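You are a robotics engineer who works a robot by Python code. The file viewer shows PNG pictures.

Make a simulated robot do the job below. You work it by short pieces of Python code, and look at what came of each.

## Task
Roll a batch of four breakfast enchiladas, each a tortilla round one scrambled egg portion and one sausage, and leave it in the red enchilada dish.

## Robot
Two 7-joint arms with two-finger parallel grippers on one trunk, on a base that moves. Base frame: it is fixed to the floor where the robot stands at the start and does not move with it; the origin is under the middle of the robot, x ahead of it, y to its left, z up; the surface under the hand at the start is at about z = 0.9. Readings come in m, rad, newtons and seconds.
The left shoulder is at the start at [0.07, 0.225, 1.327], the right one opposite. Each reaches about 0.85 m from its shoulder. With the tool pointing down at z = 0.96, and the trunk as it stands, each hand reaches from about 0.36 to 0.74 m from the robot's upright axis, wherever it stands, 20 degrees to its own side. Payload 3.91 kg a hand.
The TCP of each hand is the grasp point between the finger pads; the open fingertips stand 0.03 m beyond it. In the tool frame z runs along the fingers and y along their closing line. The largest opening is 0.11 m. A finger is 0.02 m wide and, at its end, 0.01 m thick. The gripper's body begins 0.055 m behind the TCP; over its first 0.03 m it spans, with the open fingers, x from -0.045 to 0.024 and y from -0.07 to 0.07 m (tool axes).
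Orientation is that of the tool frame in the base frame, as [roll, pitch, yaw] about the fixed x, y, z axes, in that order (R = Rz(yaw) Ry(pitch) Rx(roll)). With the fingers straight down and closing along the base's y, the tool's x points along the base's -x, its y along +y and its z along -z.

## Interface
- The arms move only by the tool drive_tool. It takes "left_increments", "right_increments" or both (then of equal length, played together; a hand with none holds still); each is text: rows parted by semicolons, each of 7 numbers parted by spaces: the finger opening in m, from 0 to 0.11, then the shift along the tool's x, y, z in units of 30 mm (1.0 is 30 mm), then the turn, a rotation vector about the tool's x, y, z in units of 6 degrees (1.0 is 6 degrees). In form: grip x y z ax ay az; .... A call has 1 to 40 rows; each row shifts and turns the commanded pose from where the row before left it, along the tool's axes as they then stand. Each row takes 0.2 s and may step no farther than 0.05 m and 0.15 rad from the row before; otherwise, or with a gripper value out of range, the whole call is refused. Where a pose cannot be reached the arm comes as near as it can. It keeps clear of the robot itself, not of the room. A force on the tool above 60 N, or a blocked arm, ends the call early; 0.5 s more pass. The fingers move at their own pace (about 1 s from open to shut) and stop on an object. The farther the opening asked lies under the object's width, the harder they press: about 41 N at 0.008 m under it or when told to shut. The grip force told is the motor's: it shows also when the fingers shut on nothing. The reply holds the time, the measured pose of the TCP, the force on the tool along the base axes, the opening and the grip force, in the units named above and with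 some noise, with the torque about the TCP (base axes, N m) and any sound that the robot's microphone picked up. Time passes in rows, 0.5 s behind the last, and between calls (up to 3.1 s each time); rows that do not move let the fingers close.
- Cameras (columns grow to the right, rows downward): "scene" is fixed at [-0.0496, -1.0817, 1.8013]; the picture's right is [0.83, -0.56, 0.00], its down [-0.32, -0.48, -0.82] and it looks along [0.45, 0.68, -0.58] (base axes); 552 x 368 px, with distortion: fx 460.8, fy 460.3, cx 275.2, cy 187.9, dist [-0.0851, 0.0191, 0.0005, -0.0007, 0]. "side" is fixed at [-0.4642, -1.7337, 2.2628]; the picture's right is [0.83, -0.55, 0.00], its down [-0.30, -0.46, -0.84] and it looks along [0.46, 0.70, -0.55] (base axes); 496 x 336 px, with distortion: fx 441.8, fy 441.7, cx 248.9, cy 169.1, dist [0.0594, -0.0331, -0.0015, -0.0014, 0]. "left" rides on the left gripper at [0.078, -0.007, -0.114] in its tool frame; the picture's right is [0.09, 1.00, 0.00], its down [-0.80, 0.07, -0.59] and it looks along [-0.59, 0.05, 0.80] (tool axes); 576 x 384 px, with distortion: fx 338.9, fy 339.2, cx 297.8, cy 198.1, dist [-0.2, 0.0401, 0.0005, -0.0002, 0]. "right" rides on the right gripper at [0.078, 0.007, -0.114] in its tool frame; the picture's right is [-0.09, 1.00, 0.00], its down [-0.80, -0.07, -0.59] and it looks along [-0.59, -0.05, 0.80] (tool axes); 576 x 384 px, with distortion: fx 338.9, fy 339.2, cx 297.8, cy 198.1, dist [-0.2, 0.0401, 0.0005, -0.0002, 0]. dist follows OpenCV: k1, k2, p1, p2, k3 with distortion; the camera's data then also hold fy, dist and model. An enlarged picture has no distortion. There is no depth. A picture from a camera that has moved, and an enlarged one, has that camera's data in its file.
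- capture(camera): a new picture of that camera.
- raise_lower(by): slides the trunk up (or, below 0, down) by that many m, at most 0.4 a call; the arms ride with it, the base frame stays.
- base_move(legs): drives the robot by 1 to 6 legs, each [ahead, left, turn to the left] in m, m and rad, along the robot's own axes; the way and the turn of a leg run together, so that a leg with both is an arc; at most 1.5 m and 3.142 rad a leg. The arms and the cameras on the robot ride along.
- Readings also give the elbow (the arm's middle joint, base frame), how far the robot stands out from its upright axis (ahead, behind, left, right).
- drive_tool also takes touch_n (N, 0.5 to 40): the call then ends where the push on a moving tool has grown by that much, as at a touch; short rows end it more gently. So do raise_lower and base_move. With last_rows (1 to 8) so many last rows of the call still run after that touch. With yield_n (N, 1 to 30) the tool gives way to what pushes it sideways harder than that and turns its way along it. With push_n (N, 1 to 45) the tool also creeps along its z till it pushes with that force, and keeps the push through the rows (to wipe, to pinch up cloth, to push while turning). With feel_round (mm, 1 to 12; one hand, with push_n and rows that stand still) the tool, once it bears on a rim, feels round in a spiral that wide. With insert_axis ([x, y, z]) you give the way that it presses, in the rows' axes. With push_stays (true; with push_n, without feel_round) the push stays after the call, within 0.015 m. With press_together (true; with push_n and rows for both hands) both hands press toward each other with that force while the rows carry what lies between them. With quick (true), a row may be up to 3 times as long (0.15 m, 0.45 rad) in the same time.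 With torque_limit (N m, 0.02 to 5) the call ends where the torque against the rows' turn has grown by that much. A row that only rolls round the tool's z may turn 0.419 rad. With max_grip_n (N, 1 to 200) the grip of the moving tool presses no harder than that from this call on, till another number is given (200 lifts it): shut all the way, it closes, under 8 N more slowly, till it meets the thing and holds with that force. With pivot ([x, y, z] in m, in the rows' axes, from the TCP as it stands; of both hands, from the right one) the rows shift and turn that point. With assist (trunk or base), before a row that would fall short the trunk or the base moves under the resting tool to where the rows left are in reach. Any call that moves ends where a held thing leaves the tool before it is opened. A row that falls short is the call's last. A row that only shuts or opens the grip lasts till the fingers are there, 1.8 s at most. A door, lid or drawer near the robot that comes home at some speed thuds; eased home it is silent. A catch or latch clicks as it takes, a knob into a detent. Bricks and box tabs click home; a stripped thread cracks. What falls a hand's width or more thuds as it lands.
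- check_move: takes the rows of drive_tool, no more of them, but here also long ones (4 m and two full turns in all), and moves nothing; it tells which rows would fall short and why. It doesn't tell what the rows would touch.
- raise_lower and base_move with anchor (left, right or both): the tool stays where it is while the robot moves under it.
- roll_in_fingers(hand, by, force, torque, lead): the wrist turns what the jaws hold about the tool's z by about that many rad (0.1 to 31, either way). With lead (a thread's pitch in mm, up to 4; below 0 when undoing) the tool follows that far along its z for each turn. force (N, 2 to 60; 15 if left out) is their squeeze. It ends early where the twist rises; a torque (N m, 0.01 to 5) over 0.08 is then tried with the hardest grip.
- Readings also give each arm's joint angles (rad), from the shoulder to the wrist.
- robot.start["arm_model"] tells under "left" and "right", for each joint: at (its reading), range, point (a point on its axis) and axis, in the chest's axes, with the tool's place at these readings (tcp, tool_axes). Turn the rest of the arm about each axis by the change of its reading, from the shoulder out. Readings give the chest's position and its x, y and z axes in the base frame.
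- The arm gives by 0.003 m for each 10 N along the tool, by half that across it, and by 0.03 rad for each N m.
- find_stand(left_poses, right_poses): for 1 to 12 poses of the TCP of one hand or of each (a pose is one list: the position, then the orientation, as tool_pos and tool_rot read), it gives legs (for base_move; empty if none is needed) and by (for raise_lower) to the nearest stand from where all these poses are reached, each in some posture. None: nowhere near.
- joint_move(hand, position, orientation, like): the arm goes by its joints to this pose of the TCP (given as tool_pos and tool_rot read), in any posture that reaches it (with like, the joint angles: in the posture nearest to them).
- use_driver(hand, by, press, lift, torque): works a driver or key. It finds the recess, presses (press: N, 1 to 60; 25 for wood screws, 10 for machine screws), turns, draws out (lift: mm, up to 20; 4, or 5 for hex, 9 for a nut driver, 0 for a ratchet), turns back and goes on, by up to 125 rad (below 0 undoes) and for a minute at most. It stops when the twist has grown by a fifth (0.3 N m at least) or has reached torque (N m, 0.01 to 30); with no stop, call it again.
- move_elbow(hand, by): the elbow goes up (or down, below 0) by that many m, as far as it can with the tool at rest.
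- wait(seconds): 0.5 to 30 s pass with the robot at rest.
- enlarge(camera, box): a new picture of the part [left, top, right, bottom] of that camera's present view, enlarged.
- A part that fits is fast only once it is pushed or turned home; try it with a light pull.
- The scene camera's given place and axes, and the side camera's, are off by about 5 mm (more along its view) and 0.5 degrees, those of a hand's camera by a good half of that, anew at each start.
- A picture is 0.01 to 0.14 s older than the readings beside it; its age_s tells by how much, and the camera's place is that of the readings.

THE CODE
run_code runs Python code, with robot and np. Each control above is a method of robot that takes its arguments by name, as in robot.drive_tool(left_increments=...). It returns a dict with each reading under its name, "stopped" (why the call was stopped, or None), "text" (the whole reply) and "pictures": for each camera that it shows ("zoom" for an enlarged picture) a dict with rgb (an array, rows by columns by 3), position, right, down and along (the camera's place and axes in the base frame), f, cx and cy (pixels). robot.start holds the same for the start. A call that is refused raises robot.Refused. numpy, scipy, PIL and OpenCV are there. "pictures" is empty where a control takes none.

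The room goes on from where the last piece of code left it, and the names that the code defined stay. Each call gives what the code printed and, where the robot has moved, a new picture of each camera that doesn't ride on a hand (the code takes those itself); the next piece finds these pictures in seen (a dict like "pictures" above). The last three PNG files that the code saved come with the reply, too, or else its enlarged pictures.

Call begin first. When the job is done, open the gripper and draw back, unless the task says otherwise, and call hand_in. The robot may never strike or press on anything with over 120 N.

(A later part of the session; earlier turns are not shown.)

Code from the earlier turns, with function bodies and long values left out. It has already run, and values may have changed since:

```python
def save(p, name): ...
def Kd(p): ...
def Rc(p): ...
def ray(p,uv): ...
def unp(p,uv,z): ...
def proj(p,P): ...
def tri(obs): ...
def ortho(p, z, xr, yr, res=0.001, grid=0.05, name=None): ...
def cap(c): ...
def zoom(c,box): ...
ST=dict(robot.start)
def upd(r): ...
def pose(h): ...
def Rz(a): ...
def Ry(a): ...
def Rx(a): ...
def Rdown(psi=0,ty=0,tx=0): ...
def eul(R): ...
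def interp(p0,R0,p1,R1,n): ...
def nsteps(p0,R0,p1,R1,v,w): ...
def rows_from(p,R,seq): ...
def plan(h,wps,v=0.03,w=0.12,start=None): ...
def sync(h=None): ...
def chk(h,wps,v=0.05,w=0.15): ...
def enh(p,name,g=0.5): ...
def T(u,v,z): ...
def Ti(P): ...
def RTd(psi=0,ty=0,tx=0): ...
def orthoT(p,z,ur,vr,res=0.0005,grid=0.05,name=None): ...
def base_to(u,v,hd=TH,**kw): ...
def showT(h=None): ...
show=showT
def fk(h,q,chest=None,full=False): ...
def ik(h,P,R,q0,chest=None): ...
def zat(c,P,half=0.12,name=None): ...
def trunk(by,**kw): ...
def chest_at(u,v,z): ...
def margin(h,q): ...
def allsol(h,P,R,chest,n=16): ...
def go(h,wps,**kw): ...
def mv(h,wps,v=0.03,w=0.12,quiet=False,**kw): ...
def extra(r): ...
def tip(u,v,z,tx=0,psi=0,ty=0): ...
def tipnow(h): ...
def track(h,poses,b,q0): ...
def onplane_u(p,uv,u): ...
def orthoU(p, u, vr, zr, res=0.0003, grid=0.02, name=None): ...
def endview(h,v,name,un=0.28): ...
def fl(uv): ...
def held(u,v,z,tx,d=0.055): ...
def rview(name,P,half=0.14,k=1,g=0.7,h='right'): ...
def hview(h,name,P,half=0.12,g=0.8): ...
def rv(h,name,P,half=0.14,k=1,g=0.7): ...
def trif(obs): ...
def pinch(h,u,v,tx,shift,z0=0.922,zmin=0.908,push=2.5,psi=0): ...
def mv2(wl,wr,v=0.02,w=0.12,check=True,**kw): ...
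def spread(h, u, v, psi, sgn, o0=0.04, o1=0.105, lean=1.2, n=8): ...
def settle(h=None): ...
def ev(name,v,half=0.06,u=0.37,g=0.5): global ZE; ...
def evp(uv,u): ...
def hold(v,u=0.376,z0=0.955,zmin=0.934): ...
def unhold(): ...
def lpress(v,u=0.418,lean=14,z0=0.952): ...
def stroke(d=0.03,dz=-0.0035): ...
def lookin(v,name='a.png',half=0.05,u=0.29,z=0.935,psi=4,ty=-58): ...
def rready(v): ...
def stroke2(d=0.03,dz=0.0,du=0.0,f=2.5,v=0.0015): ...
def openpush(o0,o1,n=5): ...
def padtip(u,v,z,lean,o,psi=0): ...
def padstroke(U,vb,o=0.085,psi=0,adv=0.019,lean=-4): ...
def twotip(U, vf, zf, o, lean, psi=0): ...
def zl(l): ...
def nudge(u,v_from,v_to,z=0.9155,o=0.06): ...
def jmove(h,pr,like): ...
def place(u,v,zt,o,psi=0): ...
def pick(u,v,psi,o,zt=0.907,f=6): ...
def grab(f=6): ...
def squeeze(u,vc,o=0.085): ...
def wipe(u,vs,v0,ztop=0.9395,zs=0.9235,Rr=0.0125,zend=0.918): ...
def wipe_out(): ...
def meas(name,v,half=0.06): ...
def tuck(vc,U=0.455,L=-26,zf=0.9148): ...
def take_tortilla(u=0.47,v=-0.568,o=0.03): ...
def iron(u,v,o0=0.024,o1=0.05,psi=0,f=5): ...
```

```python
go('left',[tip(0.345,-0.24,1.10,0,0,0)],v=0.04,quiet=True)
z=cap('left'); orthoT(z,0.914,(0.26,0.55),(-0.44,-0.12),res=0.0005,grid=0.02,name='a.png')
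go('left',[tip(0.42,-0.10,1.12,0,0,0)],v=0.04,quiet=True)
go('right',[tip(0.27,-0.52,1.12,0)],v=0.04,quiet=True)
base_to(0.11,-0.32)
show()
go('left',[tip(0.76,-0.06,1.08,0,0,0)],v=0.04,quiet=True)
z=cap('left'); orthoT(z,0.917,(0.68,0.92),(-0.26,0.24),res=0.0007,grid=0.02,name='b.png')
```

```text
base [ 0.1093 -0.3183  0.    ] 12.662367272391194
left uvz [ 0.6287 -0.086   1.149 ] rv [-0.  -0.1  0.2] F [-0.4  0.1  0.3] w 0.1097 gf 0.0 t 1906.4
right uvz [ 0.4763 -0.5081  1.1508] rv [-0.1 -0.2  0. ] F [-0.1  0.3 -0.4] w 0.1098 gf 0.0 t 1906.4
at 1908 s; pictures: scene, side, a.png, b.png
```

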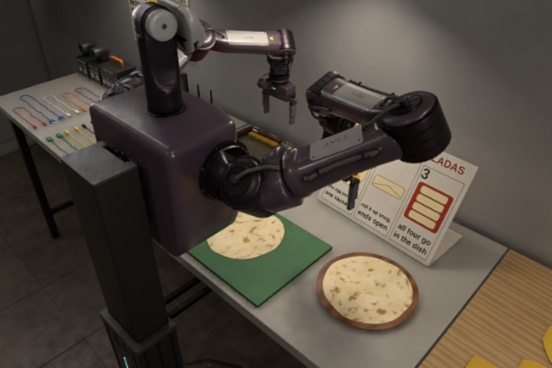

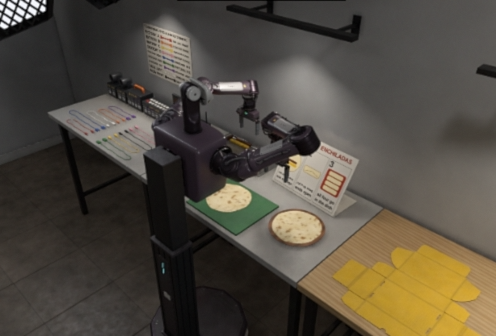

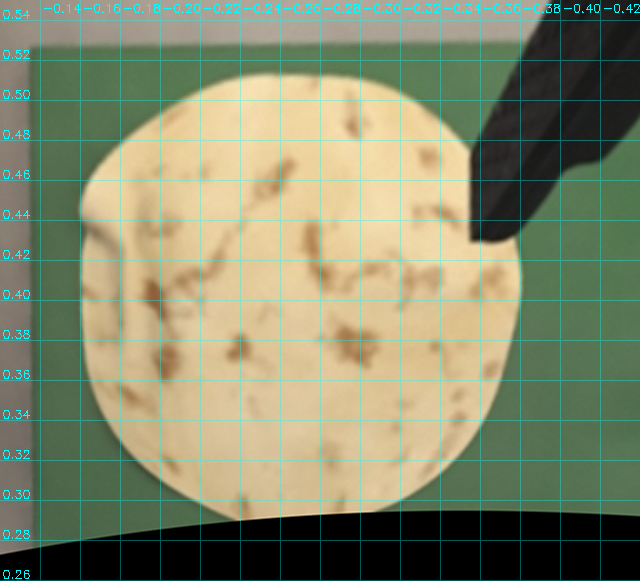

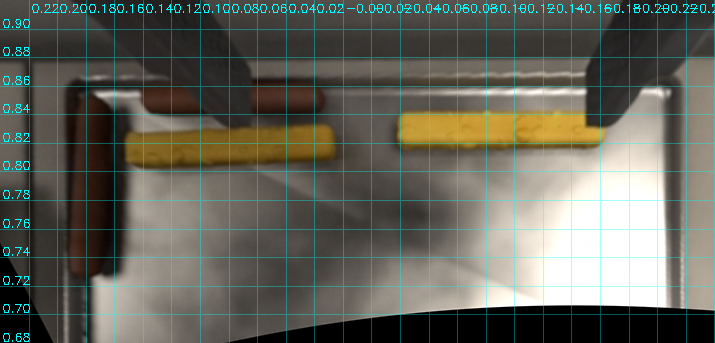

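```python
go('left',[tip(0.80,-0.111,1.03,0,-45),tip(0.828,-0.111,0.99,0,-90)+(0.038,),(None,None,0.038,2),tip(0.828,-0.111,0.945,0,-90)],v=0.03,w=0.15,max_grip_n=200)
settle('left')
z=cap('left'); orthoT(z,0.92,(0.77,0.89),(-0.22,0.0),res=0.0004,grid=0.01,name='b.png')
hview('left','a.png',T(0.828,-0.111,0.92),0.08,0.8)
```

```text
NOT MOVED: left hand would fall short: row 5, 6, 7, 8, 9, 10, 12 (row 5: joint 3 at its end (1 is at the shoulder); short by 0.007 m and 0.07 rad; the last pose is in reach with the trunk moved by -0.05 m; with assist the robot looks for a place from which the rows are in reach)
Traceback (most recent call last):
  File "code310", line 1, in <module>
    go('left',[tip(0.80,-0.111,1.03,0,-45),tip(0.828,-0.111,0.99,0,-90)+(0.038,),(None,None,0.038,2),tip(0.828,-0.111,0.945,0,-90)],v=0.03,w=0.15,max_grip_n=200)
    ~~^^^^^^^^^^^^^^^^^^^^^^^^^^^^^^^^^^^^^^^^^^^^^^^^^^^^^^^^^^^^^^^^^^^^^^^^^^^^^^^^^^^^^^^^^^^^^^^^^^^^^^^^^^^^^^^^^^^^^^^^^^^^^^^^^^^^^^^^^^^^^^^^^^^^^^^^^^^
  File "code21", line 6, in go
    print('NOT MOVED:',r['text']); raise RuntimeError('unreachable')
                                   ^^^^^^^^^^^^^^^^^^^^^^^^^^^^^^^^^
RuntimeError: unreachable
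at 1908 s; pictures: scene, side
```

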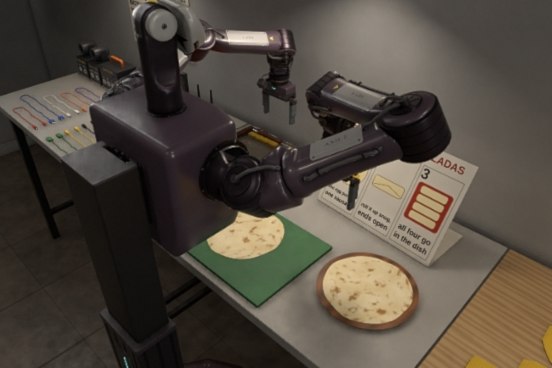

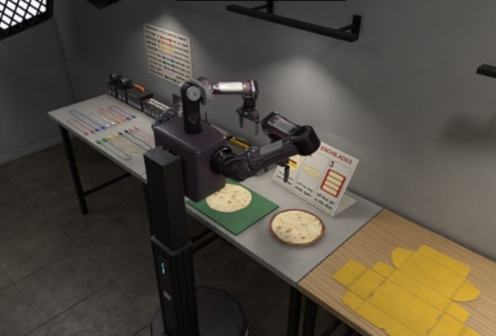

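```python
print(ST['trunk travel left (down, up)'],ST['chest position'])
r=upd(robot.raise_lower(by=-0.06)); extra(r); upd(robot.wait(seconds=0.5)); sync(); show()
go('left',[tip(0.80,-0.111,1.01,0,-45),tip(0.828,-0.111,0.98,0,-90)+(0.038,),(None,None,0.038,2),tip(0.828,-0.111,0.945,0,-90)],v=0.03,w=0.15,max_grip_n=200)
settle('left')
z=cap('left'); orthoT(z,0.92,(0.77,0.89),(-0.22,0.0),res=0.0004,grid=0.01,name='b.png')
hview('left','a.png',T(0.828,-0.111,0.92),0.08,0.8)
```

```text
[-0.815, 0.125] [0.1774, -0.2882, 1.3194]
left uvz [ 0.7596 -0.0612  1.0506] rv [-0.  -0.2  0.2] F [-0.2 -0.7  0.3] w 0.1097 gf 0.0 t 1910.2
right uvz [ 0.4753 -0.5093  1.0906] rv [-0.1 -0.2  0. ] F [-0.  -0.2  0.9] w 0.1098 gf 0.0 t 1910.2
NOT MOVED: left hand would fall short: row 5, 6, 7, 8, 9, 11, 12 (row 5: joint 3 at its end (1 is at the shoulder); short by 0.011 m and 0.122 rad; another posture of the arm reaches the last pose; with assist the robot looks for a place from which the rows are in reach)
Traceback (most recent call last):
  File "code311", line 3, in <module>
    go('left',[tip(0.80,-0.111,1.01,0,-45),tip(0.828,-0.111,0.98,0,-90)+(0.038,),(None,None,0.038,2),tip(0.828,-0.111,0.945,0,-90)],v=0.03,w=0.15,max_grip_n=200)
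    ~~^^^^^^^^^^^^^^^^^^^^^^^^^^^^^^^^^^^^^^^^^^^^^^^^^^^^^^^^^^^^^^^^^^^^^^^^^^^^^^^^^^^^^^^^^^^^^^^^^^^^^^^^^^^^^^^^^^^^^^^^^^^^^^^^^^^^^^^^^^^^^^^^^^^^^^^^^^^
  File "code21", line 6, in go
    print('NOT MOVED:',r['text']); raise RuntimeError('unreachable')
                                   ^^^^^^^^^^^^^^^^^^^^^^^^^^^^^^^^^
RuntimeError: unreachable
at 1910 s; pictures: scene, side
```

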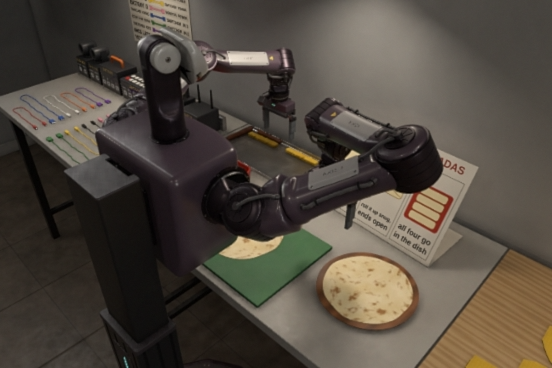

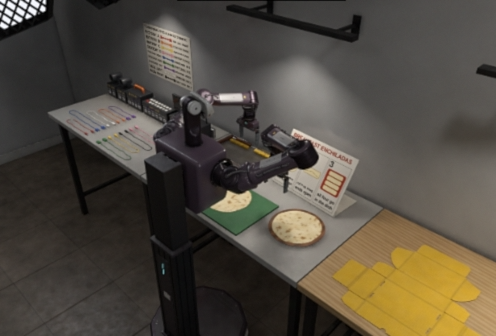

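```python
print(ST['left_joint angles'],ST["left joints allow a turn about the tool's z of"])
print([j['range'] for j in robot.start['arm_model']['left']['joints']] if 'joints' in robot.start['arm_model']['left'] else robot.start['arm_model']['left'])
for w in ([tip(0.74,-0.09,1.02,0,-90),tip(0.828,-0.111,0.98,0,-90),tip(0.828,-0.111,0.91,0,-90)],
          [tip(0.74,-0.09,1.02,0,90),tip(0.828,-0.111,0.98,0,90),tip(0.828,-0.111,0.91,0,90)],
          [tip(0.66,-0.06,1.02,0,0),tip(0.66,-0.06,1.02,0,-90),tip(0.828,-0.111,0.98,0,-90),tip(0.828,-0.111,0.91,0,-90)]):
    chk('left',w)
```

```text
[1.946, 0.262, -2.417, 0.857, -1.218, 0.747, 2.138] [5.236, -1.047]
{'at': [2.25392, 0.26145, -1.96454, 1.46904, -1.46102, 0.66776, 2.68275], 'range': [[-1.15192, 2.96706], [-0.40143, 2.56563], [-2.56563, 2.56563], [0.03491, 2.51327], [-1.46608, 1.46608], [-2.00713, 2.00713], [-3.00197, 3.00197]], 'point': [[0.0645, 0.1566, 0.0003], [0.0645, 0.2266, 0.0002], [0.1317, 0.25, 0.0553], [0.2971, 0.2866, 0.1811], [0.4541, 0.0481, 0.1704], [0.4961, 0.0686, 0.1118], [0.4965, 0.0685, 0.0568]], 'axis': [[0.0, -1.0, 0.0012], [-0.6344, 0.001, 0.773], [-0.7467, -0.2593, -0.6125], [0.5092, 0.3697, -0.7772], [-0.6994, -0.3486, -0.624], [-0.4428, 0.8966, -0.0046], [-0.0075, 0.0014, 1.0]], 'slides': [False, False, False, False, False, False, False], 'tcp': [0.4976, 0.0683, -0.0782], 'tool_axes': [[-1.0, 0.0001, -0.0075], [0.0001, 1.0, -0.0014], [0.0075, -0.0014, -1.0]]}
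left hand would fall short: row 13 (row 13: joint 3 at its end (1 is at the shoulder); short by 0.047 m and 0.0 rad; another posture of the arm reaches the last pose; with assist the robot looks for a place from which the rows are in reach)
left hand would fall short: row 8, 9, 10, 11, 13 (row 8: joint 5, 7 at its end (1 is at the shoulder); short by 0.003 m and 0.14 rad; another posture of the arm reaches the last pose; with assist the robot looks for a place from which the rows are in reach)
left hand would fall short: row 17 (row 17: joint 3 at its end (1 is at the shoulder); short by 0.043 m and 0.0 rad; another posture of the arm reaches the last pose; with assist the robot looks for a place from which the rows are in reach)
at 1910 s; pictures: scene, side
```

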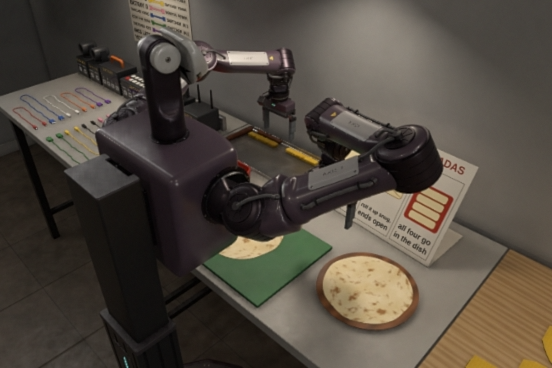

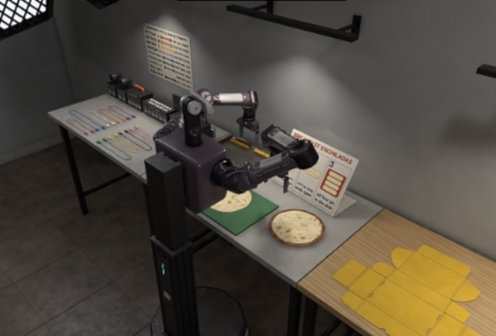

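```python
go('left',[tip(0.68,-0.08,1.05,0,0)],v=0.04,quiet=True)
go('right',[tip(0.43,-0.50,1.10,0,0)],v=0.04,quiet=True)
base_to(0.17,-0.31)
go('left',[tip(0.76,-0.09,1.02,0,-90),tip(0.828,-0.111,0.98,0,-90)+(0.038,),(None,None,0.038,2),tip(0.828,-0.111,0.945,0,-90)],v=0.03,w=0.15,max_grip_n=200)
settle('left'); print(ST['left_joint angles'])
chk('left',[tip(0.828,-0.111,0.905,0,-90)],v=0.005)
z=cap('left'); orthoT(z,0.92,(0.77,0.89),(-0.22,0.0),res=0.0004,grid=0.01,name='b.png')
hview('left','a.png',T(0.828,-0.111,0.92),0.08,0.8)
```

```text
base [ 0.1698 -0.3099  0.    ] 12.146705256773451
left uvz [ 0.8295 -0.1108  0.974 ] rv [ 0.   0.2 90.3] F [-0.9  0.3  0.2] w 0.0379 gf 0.1 t 1919.6
offset left [ 0.0014  0.0002 -0.0008]
[1.754, 0.124, -2.354, 0.7, -1.175, 0.688, 0.634]
every row is in reach
at 1920 s; pictures: scene, side, b.png, a.png
```

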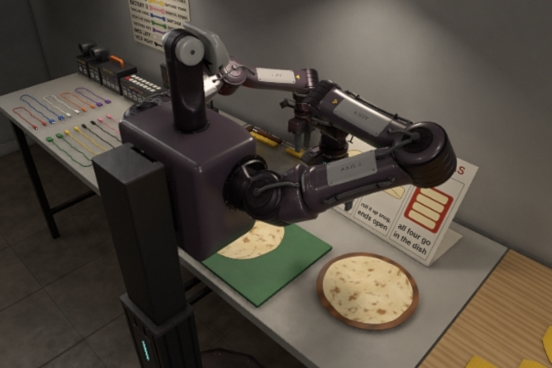

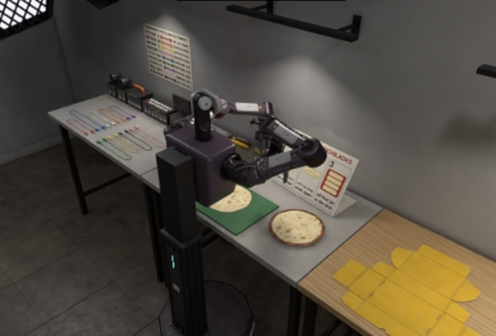

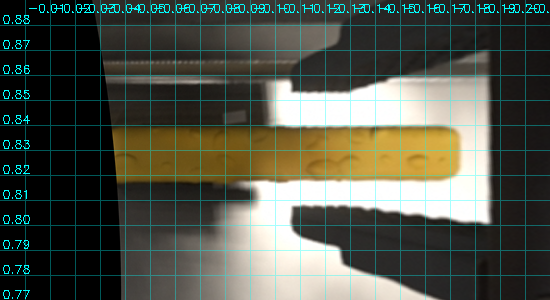

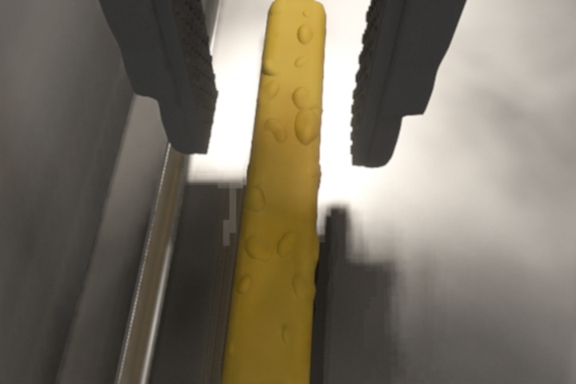

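```python
mv('left',[tip(0.8278,-0.111,0.93,0,-90)+(0.034,),(None,None,0.034,3)],v=0.006,quiet=True)
mv('left',[tip(0.8278,-0.111,0.907,0,-90)],v=0.003,touch_n=2.5); print(tipnow('left'))
grab(6)
hview('left','a.png',T(0.828,-0.111,0.97),0.10,0.8)
```

```text
left uvz [ 0.8275 -0.1117  0.9373] rv [ 0.3 -0.1 90.4] F [0.4 0.2 0. ] w 0.0341 gf 0.0 t 1923.5
[ 0.8274 -0.1118  0.9073]
left uvz [ 0.8274 -0.1116  0.9376] rv [ 0.3 -0.  90. ] F [-0.2  0.4  1.2] w 0.0268 gf 4.4 t 1925.3
[ 0.8273 -0.1117  0.9076]
left uvz [ 0.8281 -0.1125  0.998 ] rv [ 0.2  0.1 90. ] F [-0.4 -0.7 -0.1] w 0.0268 gf 5.1 t 1926.5
at 1926 s; pictures: scene, side, a.png
```

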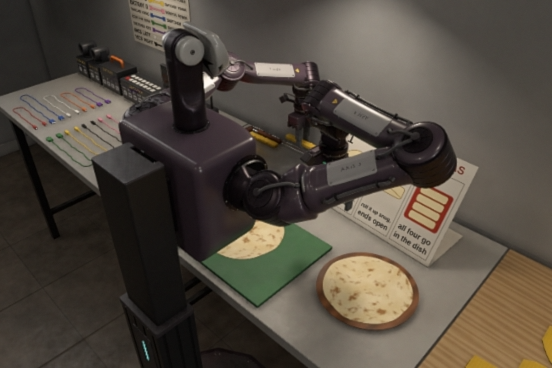

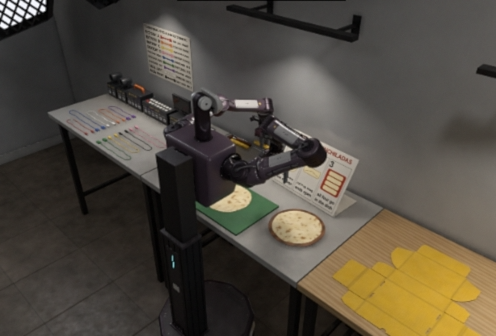

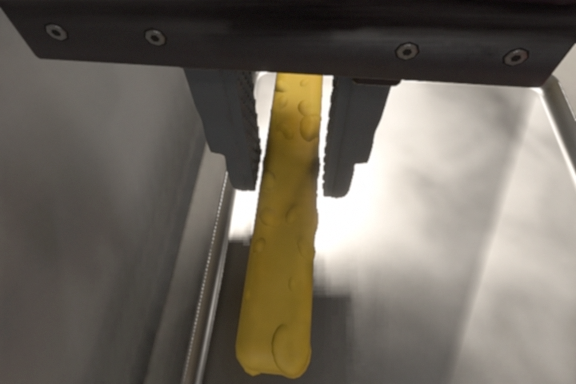

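```python
go('left',[tip(0.78,-0.10,1.03,0,-90),tip(0.68,-0.10,1.05,0,0)],v=0.025,w=0.12)
base_to(-0.06,-0.47)
show()
go('left',[tip(0.40,-0.311,1.0,0,0)],v=0.025)
z=cap('left'); orthoT(z,0.914,(0.26,0.55),(-0.44,-0.12),res=0.0005,grid=0.02,name='a.png')
orthoT(z,1.012,(0.30,0.50),(-0.36,-0.26),res=0.0004,grid=0.01,name='b.png')
```

```text
left uvz [ 0.6787 -0.1021  1.0795] rv [-0.   0.2  0.1] F [-0.  -0.2 -0.4] w 0.0268 gf 4.5 t 1931.2
base [-0.0626 -0.4727  0.    ] 12.204001036286535
left uvz [ 0.4485 -0.2607  1.0816] rv [-0.   0.2  0. ] F [-0.   0.3 -0.5] w 0.0268 gf 4.9 t 1934.3
right uvz [ 0.2603 -0.6546  1.1306] rv [-0.   0.2 -0.2] F [-0.5 -0.2 -0.2] w 0.1098 gf 0.0 t 1934.3
left uvz [ 0.4    -0.3126  1.0279] rv [-0.   0.2  0. ] F [-0.5  0.6 -0.3] w 0.0268 gf 4.3 t 1935.6
at 1936 s; pictures: scene, side, a.png, b.png
```

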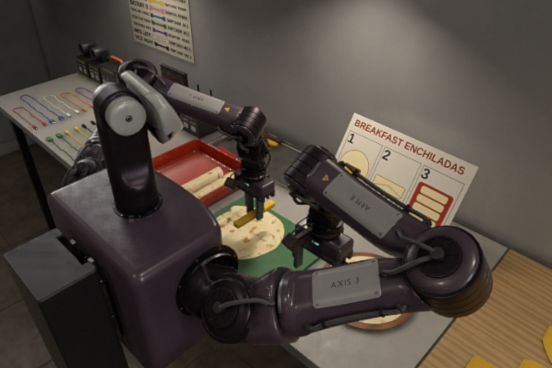

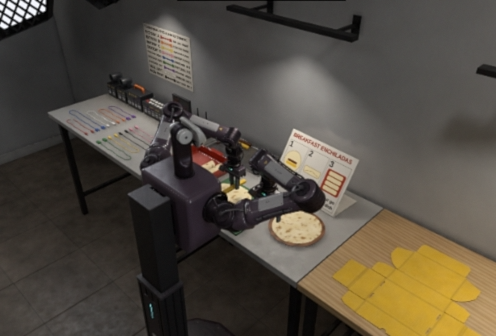

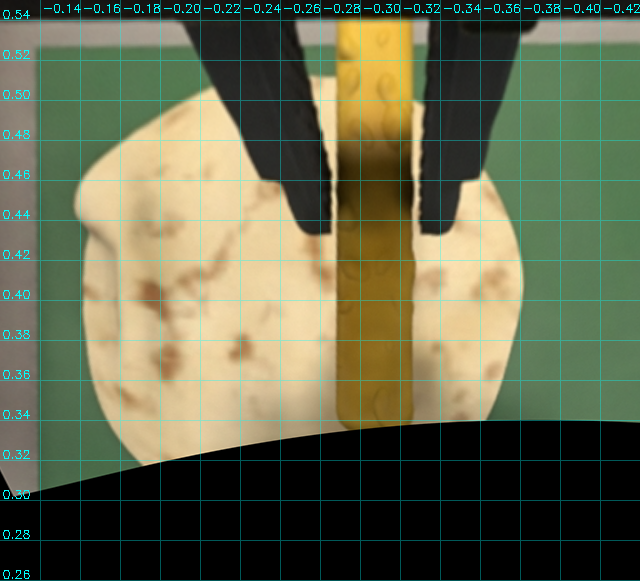

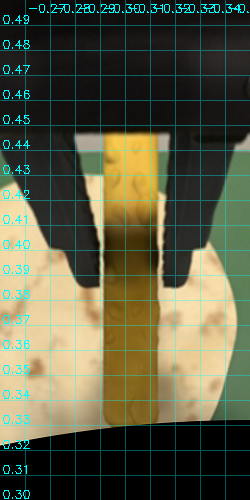

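```python
place(0.401,-0.311,0.9162,0.036)
go('left',[tip(0.40,-0.28,1.06,0,0)+(0.11,)],v=0.04,quiet=True)
zat('scene',T(0.40,-0.28,0.92),0.16,'c.png')
go('left',[tip(0.42,-0.24,1.06,0,0)],v=0.04,quiet=True)
base_to(0.15,-0.20)
show()
go('left',[tip(0.76,0.12,1.06,0,0)],v=0.04,quiet=True)
z=cap('left'); orthoT(z,0.915,(0.70,0.90),(-0.02,0.24),res=0.0004,grid=0.01,name='b.png')
```

```text
offset left [ 0.0002 -0.0007 -0.001 ]
  >> stopped in row 5 (left hand): the force on the tool changed by as much as was asked; the commanded pose now lies on the row's line, as far along as the tool got
left uvz [ 0.4014 -0.3106  0.9479] rv [-0.   0.2  0. ] F [ 0.6  0.4 -0.8] w 0.0268 gf 4.9 t 1939.7
[ 0.4013 -0.3106  0.9179]
base [ 0.1501 -0.1997  0.    ] 12.261296815799616
left uvz [0.6336 0.0341 1.0896] rv [0.1 0.2 0.1] F [-0.1 -0.9 -0.3] w 0.1098 gf 0.1 t 1947.6
right uvz [ 0.4736 -0.3787  1.1311] rv [-0.   0.2 -0.2] F [0.  0.  0.4] w 0.1098 gf 0.0 t 1947.6
at 1950 s; pictures: scene, side, c.png, b.png
```

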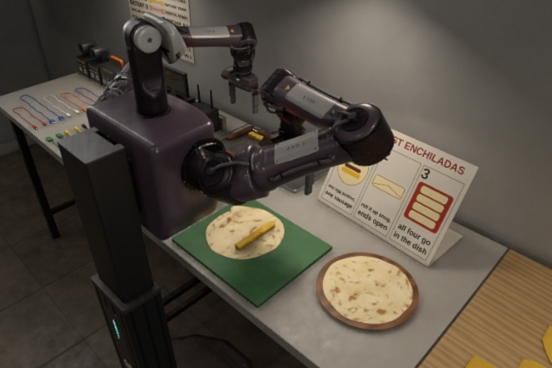

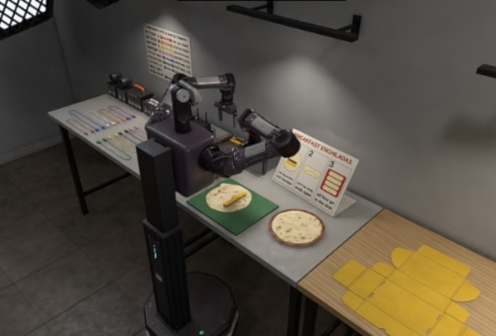

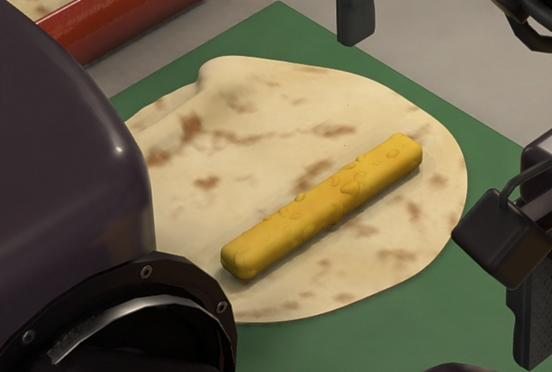

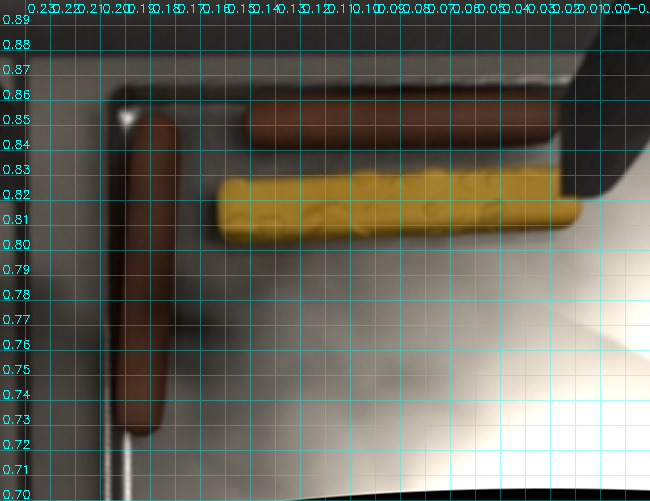

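```python
go('left',[tip(0.786,0.170,0.98,0,-3)+(0.05,),(None,None,0.05,2),tip(0.786,0.170,0.94,0,-3)],v=0.03,quiet=True,max_grip_n=200)
settle('left')
mv('left',[tip(0.786,0.170,0.928,0,-3)],v=0.006,quiet=True)
mv('left',[tip(0.786,0.170,0.918,0,-3)],v=0.003,touch_n=2); print(tipnow('left'))
mv('left',[tip(0.786,0.152,0.918,0,-3)],v=0.002,touch_n=3); print(tipnow('left'))
z=cap('left'); orthoT(z,0.915,(0.70,0.88),(0.08,0.24),res=0.0003,grid=0.01,name='b.png')
```

```text
offset left [ 0.     -0.0005 -0.0013]
left uvz [0.7864 0.169  0.9486] rv [-0.1 -0.1  3.4] F [-0.7  0.  -0.5] w 0.0502 gf 0.1 t 1954.8
[0.7865 0.169  0.9186]
  >> stopped in row 6 (left hand): the force on the tool changed by as much as was asked; the commanded pose now lies on the row's line, as far along as the tool got
left uvz [0.7876 0.1604 0.9468] rv [-0.1 -0.1  3.4] F [-0.2  0.5 -0.3] w 0.0502 gf 0.0 t 1956.6
[0.7876 0.1604 0.9168]
at 1957 s; pictures: scene, side, b.png
```

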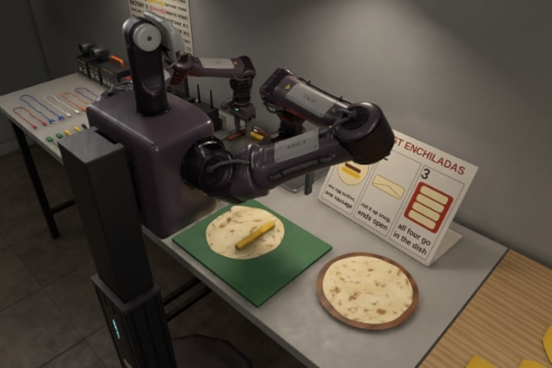

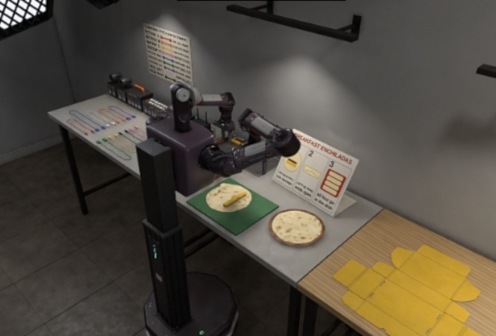

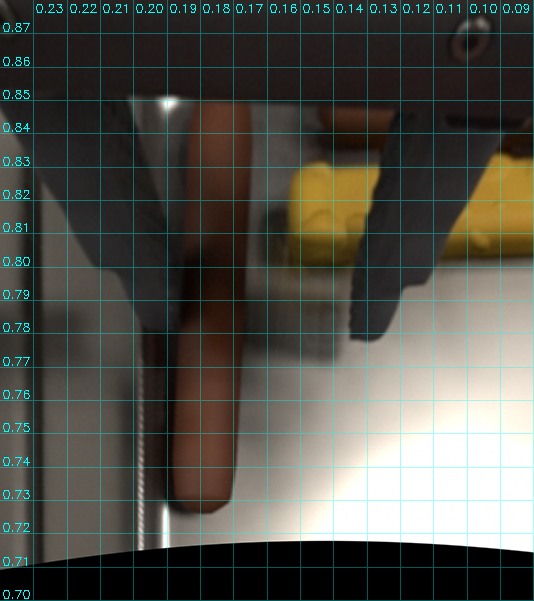

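```python
settle('left')
mv('left',[tip(0.786,0.160,0.9185,0,-3),tip(0.786,0.151,0.9185,0,-3)],v=0.002,touch_n=4); print(tipnow('left'))
z=cap('left'); orthoT(z,0.915,(0.70,0.88),(0.08,0.24),res=0.0003,grid=0.01,name='b.png')
```

```text
offset left [ 0.0016 -0.     -0.001 ]
left uvz [0.7836 0.1516 0.9504] rv [-0.2 -0.2  3.2] F [ 0.2 -0.6  1.8] w 0.0501 gf 0.1 t 1958.9
[0.7837 0.1517 0.9204]
at 1959 s; pictures: scene, side, b.png
```

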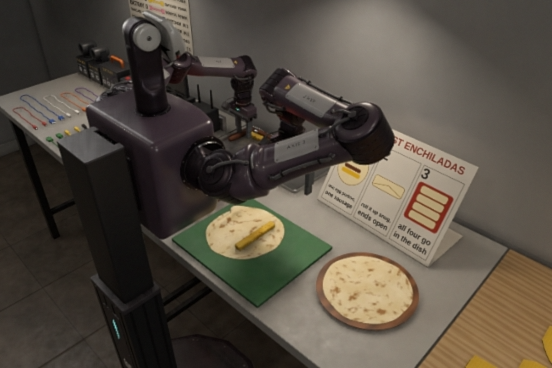

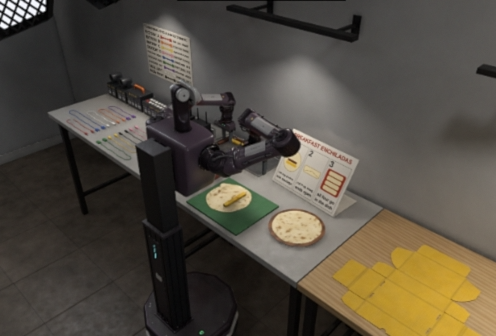

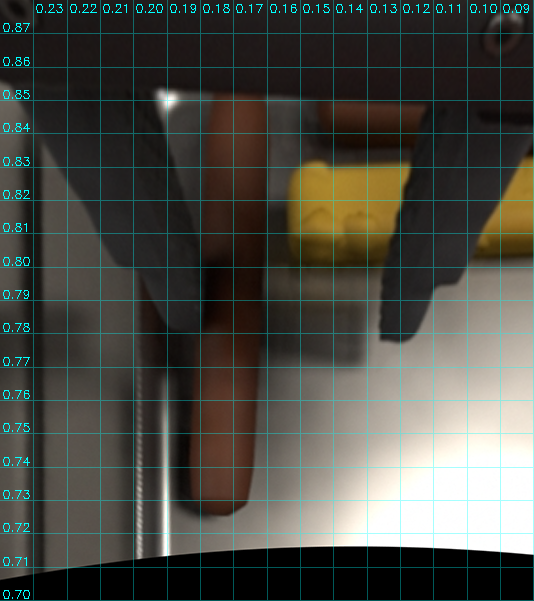

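```python
settle('left')
mv('left',[tip(0.786,0.1515,0.924,0,-3),tip(0.786,0.1555,0.924,0,-3)],v=0.003,quiet=True)
mv('left',[tip(0.786,0.1555,0.912,0,-3)],v=0.002,touch_n=2.5); print(tipnow('left'))
t=tipnow('left')
mv('left',[tip(0.786,0.150,t[2]+0.0005,0,-3)],v=0.0015,touch_n=4); print(tipnow('left'))
z=cap('left'); orthoT(z,0.915,(0.70,0.88),(0.08,0.24),res=0.0003,grid=0.01,name='b.png')
```

```text
offset left [-0.0024  0.0005  0.0018]
left uvz [0.7886 0.1563 0.9429] rv [-0.1 -0.1  3.2] F [ 0.3 -0.6  0.4] w 0.0498 gf 0.0 t 1962.0
[0.7887 0.1563 0.9129]
left uvz [0.7877 0.1508 0.9419] rv [-0.1 -0.1  3.2] F [ 1.1 -0.2  0.7] w 0.0499 gf 0.0 t 1963.3
[0.7877 0.1509 0.9119]
at 1963 s; pictures: scene, side, b.png
```

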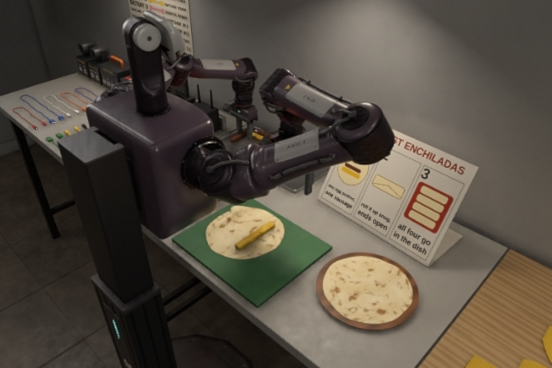

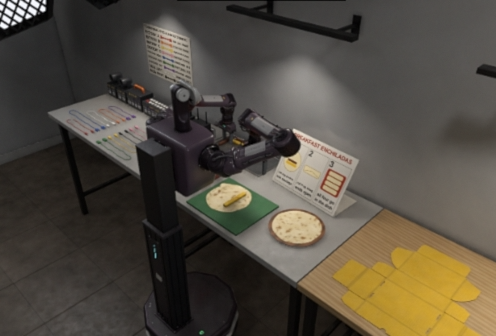

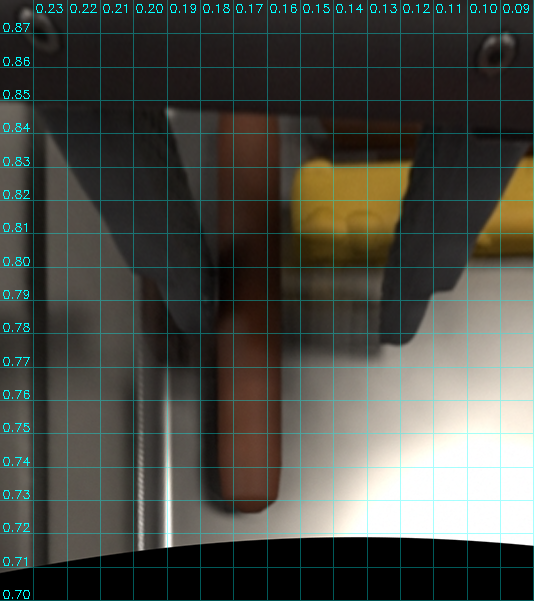

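```python
mv('left',[tip(0.787,0.152,0.935,0,-1),tip(0.787,0.165,0.935,0,0)+(0.026,),(None,None,0.026,3)],v=0.008,quiet=True)
settle('left')
mv('left',[tip(0.787,0.165,0.907,0,0)],v=0.003,touch_n=3); print(tipnow('left'))
grab(6)
hview('left','a.png',T(0.787,0.165,0.97),0.10,0.8)
```

```text
offset left [0.0006 0.0004 0.0011]
left uvz [0.7896 0.1661 0.9375] rv [-0.  -0.   0.2] F [-0.4  0.7  0. ] w 0.0262 gf 0.1 t 1968.2
[0.7896 0.1661 0.9075]
left uvz [0.7893 0.1665 0.9376] rv [-0.2 -0.   0.3] F [-0.2 -0.4 -0.3] w 0.0185 gf 5.1 t 1971.0
[0.7893 0.1666 0.9076]
left uvz [0.7888 0.1657 0.9986] rv [-0.2 -0.   0.3] F [-0.2 -0.4 -0.7] w 0.0185 gf 5.3 t 1972.4
at 1972 s; pictures: scene, side, a.png
```

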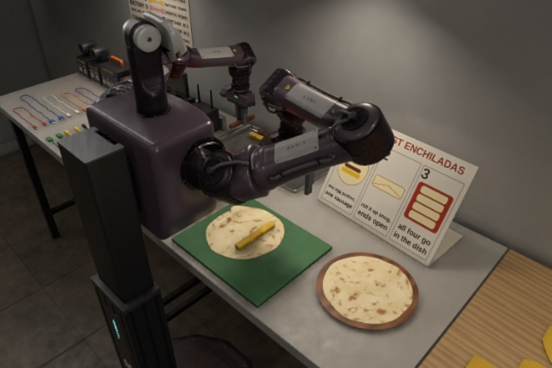

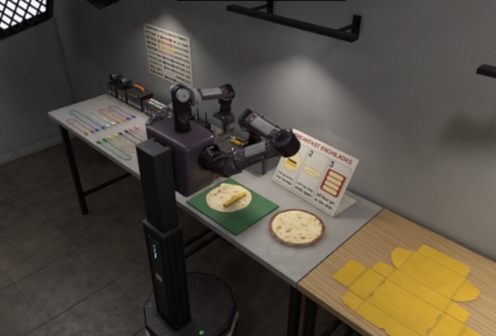

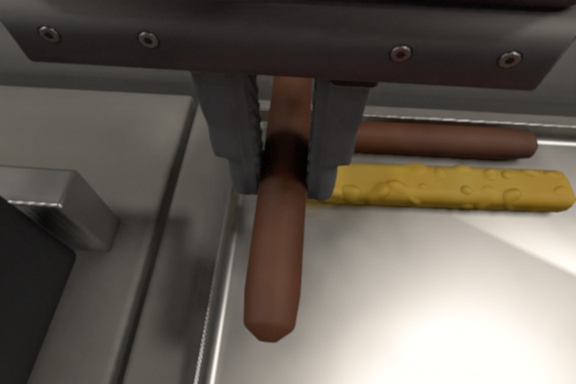

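```python
go('left',[tip(0.70,0.06,1.05,0,0)],v=0.025)
base_to(-0.155,-0.47)
r=upd(robot.raise_lower(by=0.06)); extra(r); upd(robot.wait(seconds=0.5)); sync(); show()
go('left',[tip(0.40,-0.272,1.0,0,0)],v=0.025)
z=cap('left'); orthoT(z,0.925,(0.30,0.52),(-0.40,-0.20),res=0.0004,grid=0.01,name='a.png')
```

```text
left uvz [0.7005 0.0591 1.0795] rv [-0.2 -0.   0.3] F [ 0.5 -0.3 -0.5] w 0.0185 gf 5.4 t 1974.8
base [-0.1564 -0.4663  0.    ] 12.08940947726037
left uvz [ 0.3966 -0.2132  1.1407] rv [-0.1 -0.1  0.4] F [ 0.5  0.3 -0.7] w 0.0185 gf 5.2 t 1980.2
right uvz [ 0.166  -0.65    1.1909] rv [ 0.1  0.1 -0.1] F [-0.4 -0.6 -1.2] w 0.1098 gf 0.0 t 1980.2
left uvz [ 0.399  -0.2712  1.0286] rv [ 0.  -0.1 -0.1] F [ 0.2  0.3 -0.7] w 0.0185 gf 5.1 t 1981.9
at 1982 s; pictures: scene, side, a.png
```

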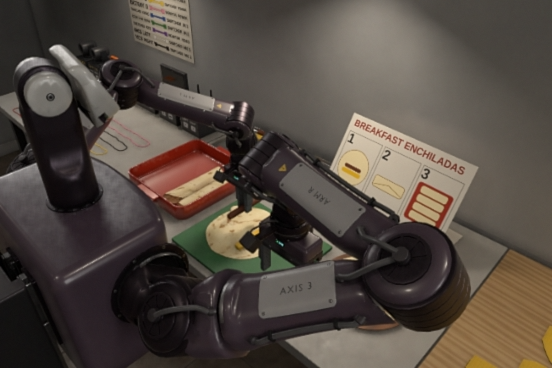

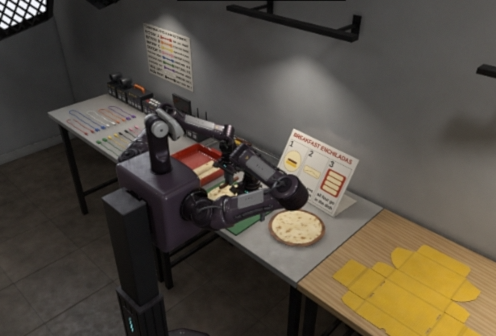

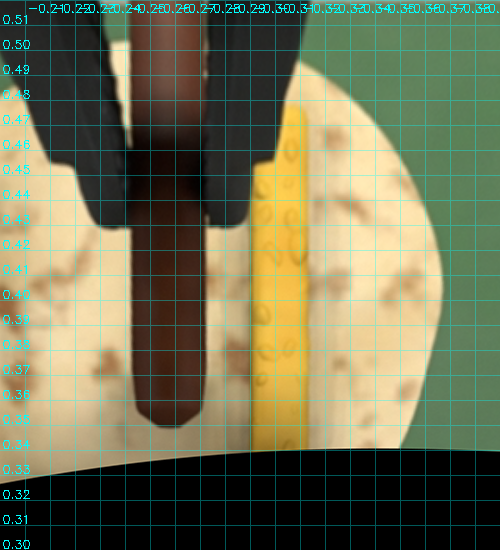

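```python
place(0.403,-0.272,0.9162,0.025)
hview('left','a.png',T(0.40,-0.29,0.92),0.10,0.8)
go('right',[tip(0.30,-0.62,1.10,0,10,-20),tip(0.32,-0.55,1.05,0,15,-40)],v=0.04,quiet=True)
zat('scene',T(0.40,-0.28,0.92),0.16,'c.png')
```

```text
offset left [ 0.0013  0.0004 -0.0006]
  >> stopped in row 5 (left hand): the force on the tool changed by as much as was asked; the commanded pose now lies on the row's line, as far along as the tool got
left uvz [ 0.4014 -0.2726  0.9434] rv [ 0.   0.1 -0.1] F [ 1.5 -0.1 -0.9] w 0.0194 gf 7.0 t 1986.4
[ 0.4014 -0.2726  0.9134]
at 1991 s; pictures: scene, side, a.png, c.png
```

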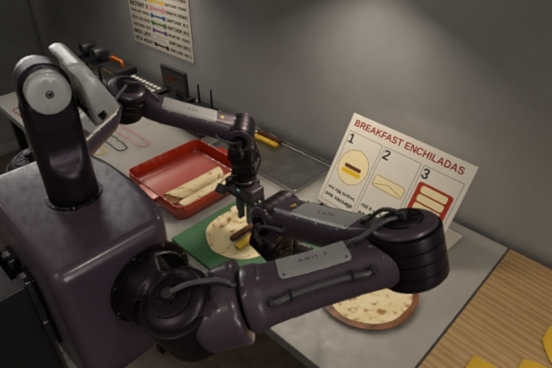

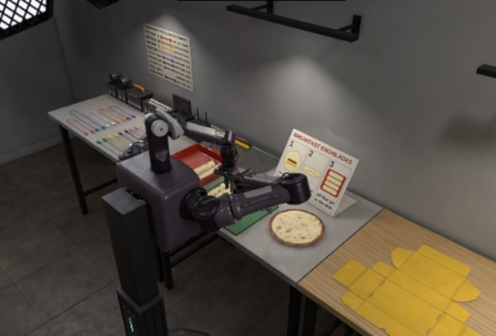

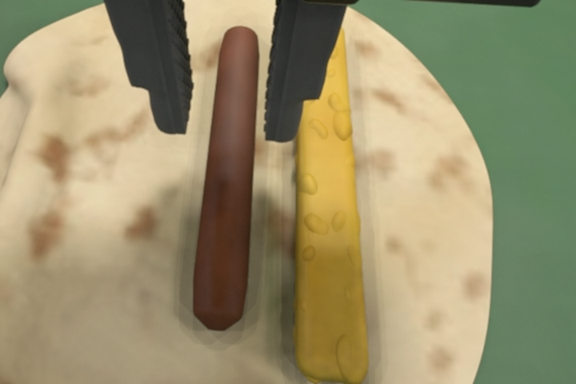

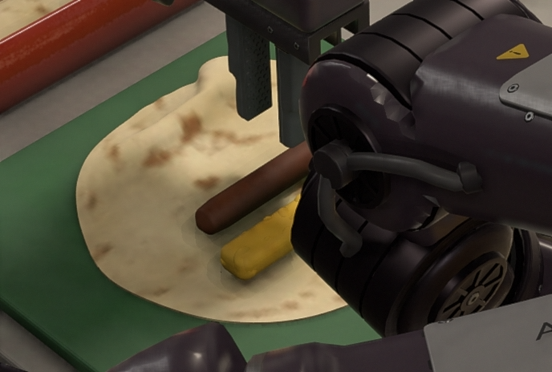

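```python
squeeze(0.402,-0.3015,0.088)
go('right',[tip(0.285,-0.40,0.99,0,15,-55),tip(0.262,-0.33,0.975,0,6,-58)],v=0.03,quiet=True)
lookin(-0.315,'a.png',0.09,u=0.262,psi=4)
z=cap('left'); orthoT(z,0.92,(0.30,0.52),(-0.40,-0.20),res=0.0004,grid=0.01,name='b.png')
```

```text
offset left [-0.0019  0.      0.0002]
left uvz [ 0.4039 -0.3012  0.9496] rv [-0.1  0.1  0. ] F [-0.1  1.   0.2] w 0.047 gf 0.5 t 1997.8
cam [ 0.101 -0.324  0.944]
at 2004 s; pictures: scene, side, a.png, b.png
```

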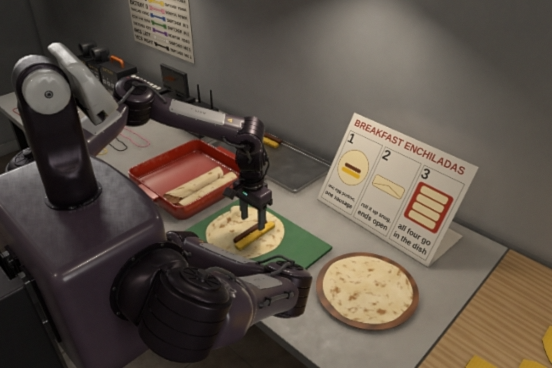

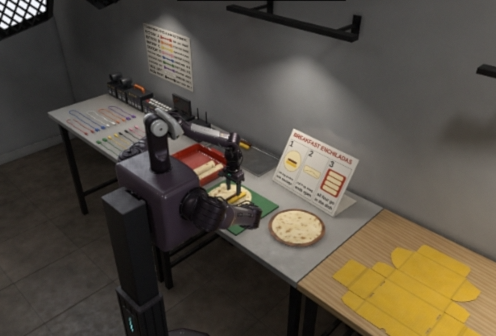

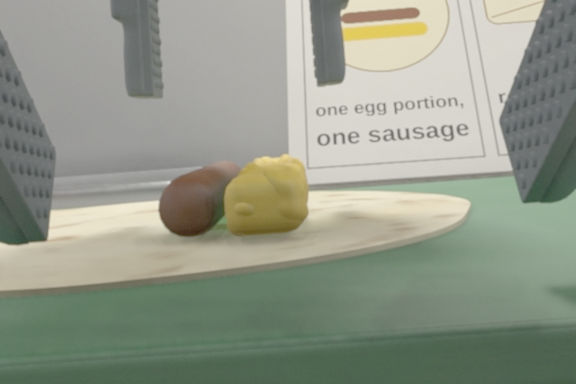

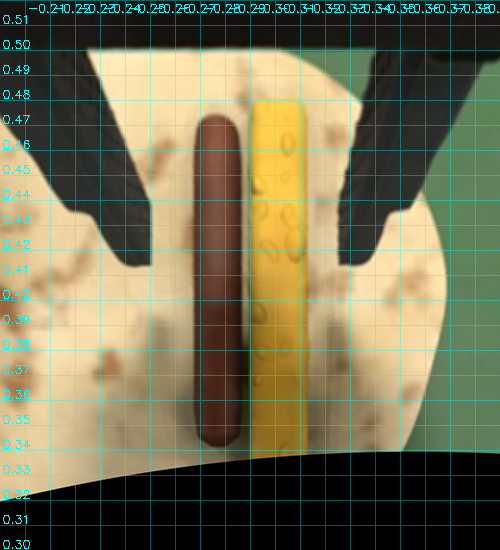

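```python
U=0.405
mv('left',[tip(U,-0.3015,0.94,0)],v=0.01,quiet=True); settle('left')
mv('left',[tip(U,-0.3015,0.917,0)],v=0.004,touch_n=3,quiet=True); print(tipnow('left'))
mv('left',[(None,None,0.03,1),(None,None,0.03,2)],max_grip_n=6)
mv('left',[tip(U,-0.3015,0.921,0),tip(U,-0.2855,0.921,0)],v=0.003,quiet=True)
ev('b.png',-0.30,0.08,g=0.45)
mv('left',[tip(U,-0.2855,0.917,0)],v=0.002,touch_n=2.5,quiet=True)
mv('left',[(None,None,0.058,1),(None,None,0.058,2),tip(U,-0.2855,0.96,0)],v=0.012,max_grip_n=200,quiet=True)
ev('a.png',-0.30,0.08,g=0.45)
z=cap('left'); orthoT(z,0.92,(0.30,0.52),(-0.40,-0.20),res=0.0004,grid=0.01,name='c.png')
```

```text
offset left [ 0.001  -0.0004 -0.0001]
[ 0.4054 -0.3012  0.9191]
left uvz [ 0.4058 -0.3016  0.9486] rv [-0.5 -0.1 -0.1] F [-0.7  0.1  0.1] w 0.0457 gf 7.0 t 2013.6
at 2020 s; pictures: scene, side, b.png, a.png, c.png
```

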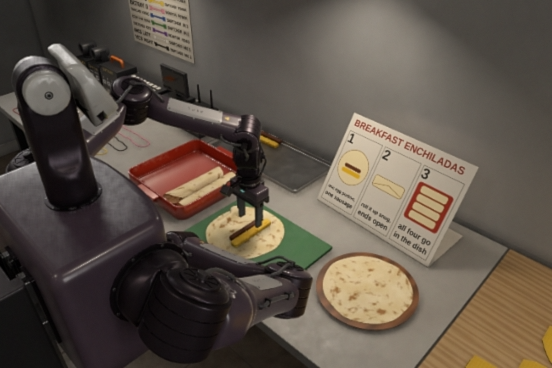

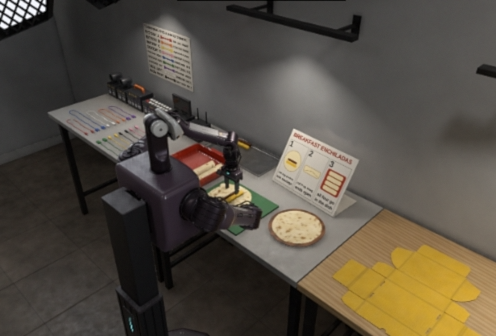

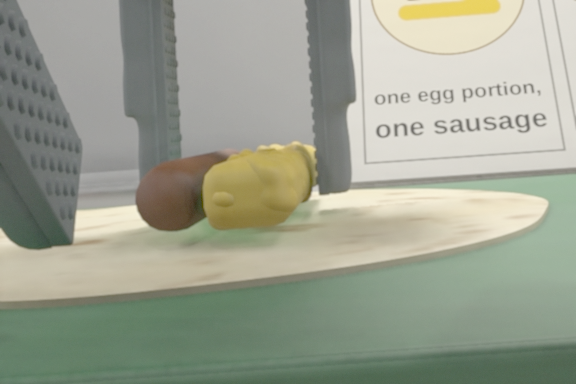

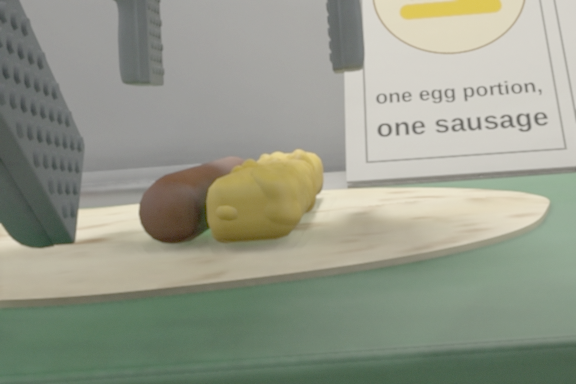

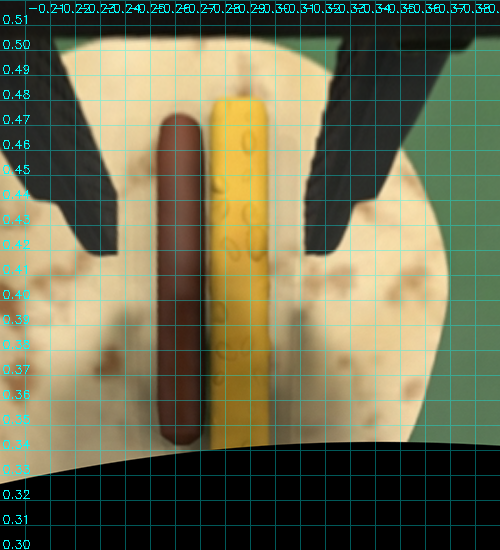

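```python
U=0.405; e=-0.2955
go('left',[tip(U,-0.3625,0.97,-3)+(0.025,),(None,None,0.025,1),tip(U,-0.3625,0.938,-3)],v=0.025,quiet=True,max_grip_n=200)
settle('left')
pinch('left',U,-0.3625,-3,0.006,z0=0.926,push=3)
assert ST['left_gripper_width']>0.0012
go('left',[tip(U,e-0.057,0.93,0),tip(U,e-0.043,0.951,10),tip(U,e-0.02,0.963,22)],v=0.006)
ev('a.png',-0.31,0.07,g=0.45)
go('left',[tip(U,e+0.002,0.958,35),tip(U,e+0.018,0.949,42)],v=0.005)
ev('b.png',-0.30,0.07,g=0.45)
```

```text
offset left [ 0.0015  0.0017 -0.0003]
  >> stopped in row 8 (left hand): the force on the tool changed by as much as was asked; the commanded pose now lies on the row's line, as far along as the tool got
left uvz [ 0.4043 -0.3666  0.9444] rv [-2.9 -0.1  0. ] F [-1.5 -0.8  4.4] w 0.0251 gf 0.1 t 2025.7
left uvz [ 0.4033 -0.362   0.9426] rv [-3.   0.   0.3] F [ 0.9 -0.6  2.6] w 0.0 gf 16.5 t 2028.4
tip [ 0.4032 -0.3604  0.9126]
Traceback (most recent call last):
  File "code327", line 5, in <module>
    assert ST['left_gripper_width']>0.0012
           ^^^^^^^^^^^^^^^^^^^^^^^^^^^^^^^
AssertionError
at 2028 s; pictures: scene, side
```

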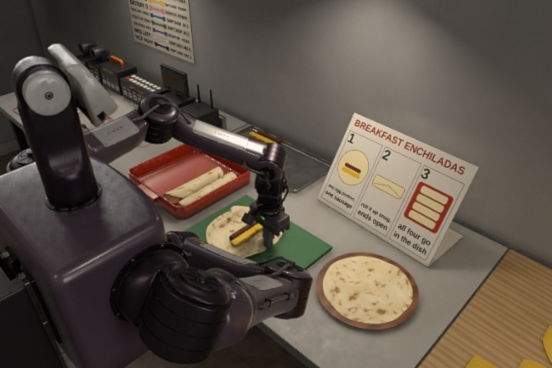

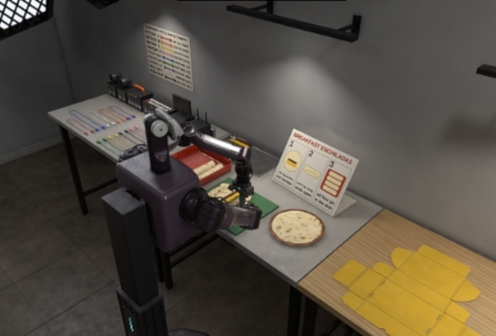

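```python
ev('a.png',-0.345,0.05,u=0.39,g=0.6)
hview('left','b.png',T(0.395,-0.36,0.915),0.05)
mv('left',[tip(U,-0.3605,0.94,-3)],v=0.008,quiet=True)
z=cap('left'); orthoT(z,0.914,(0.33,0.48),(-0.41,-0.26),res=0.0003,grid=0.01,name='c.png')
```

```text
at 2030 s; pictures: scene, side, a.png, b.png, c.png
```

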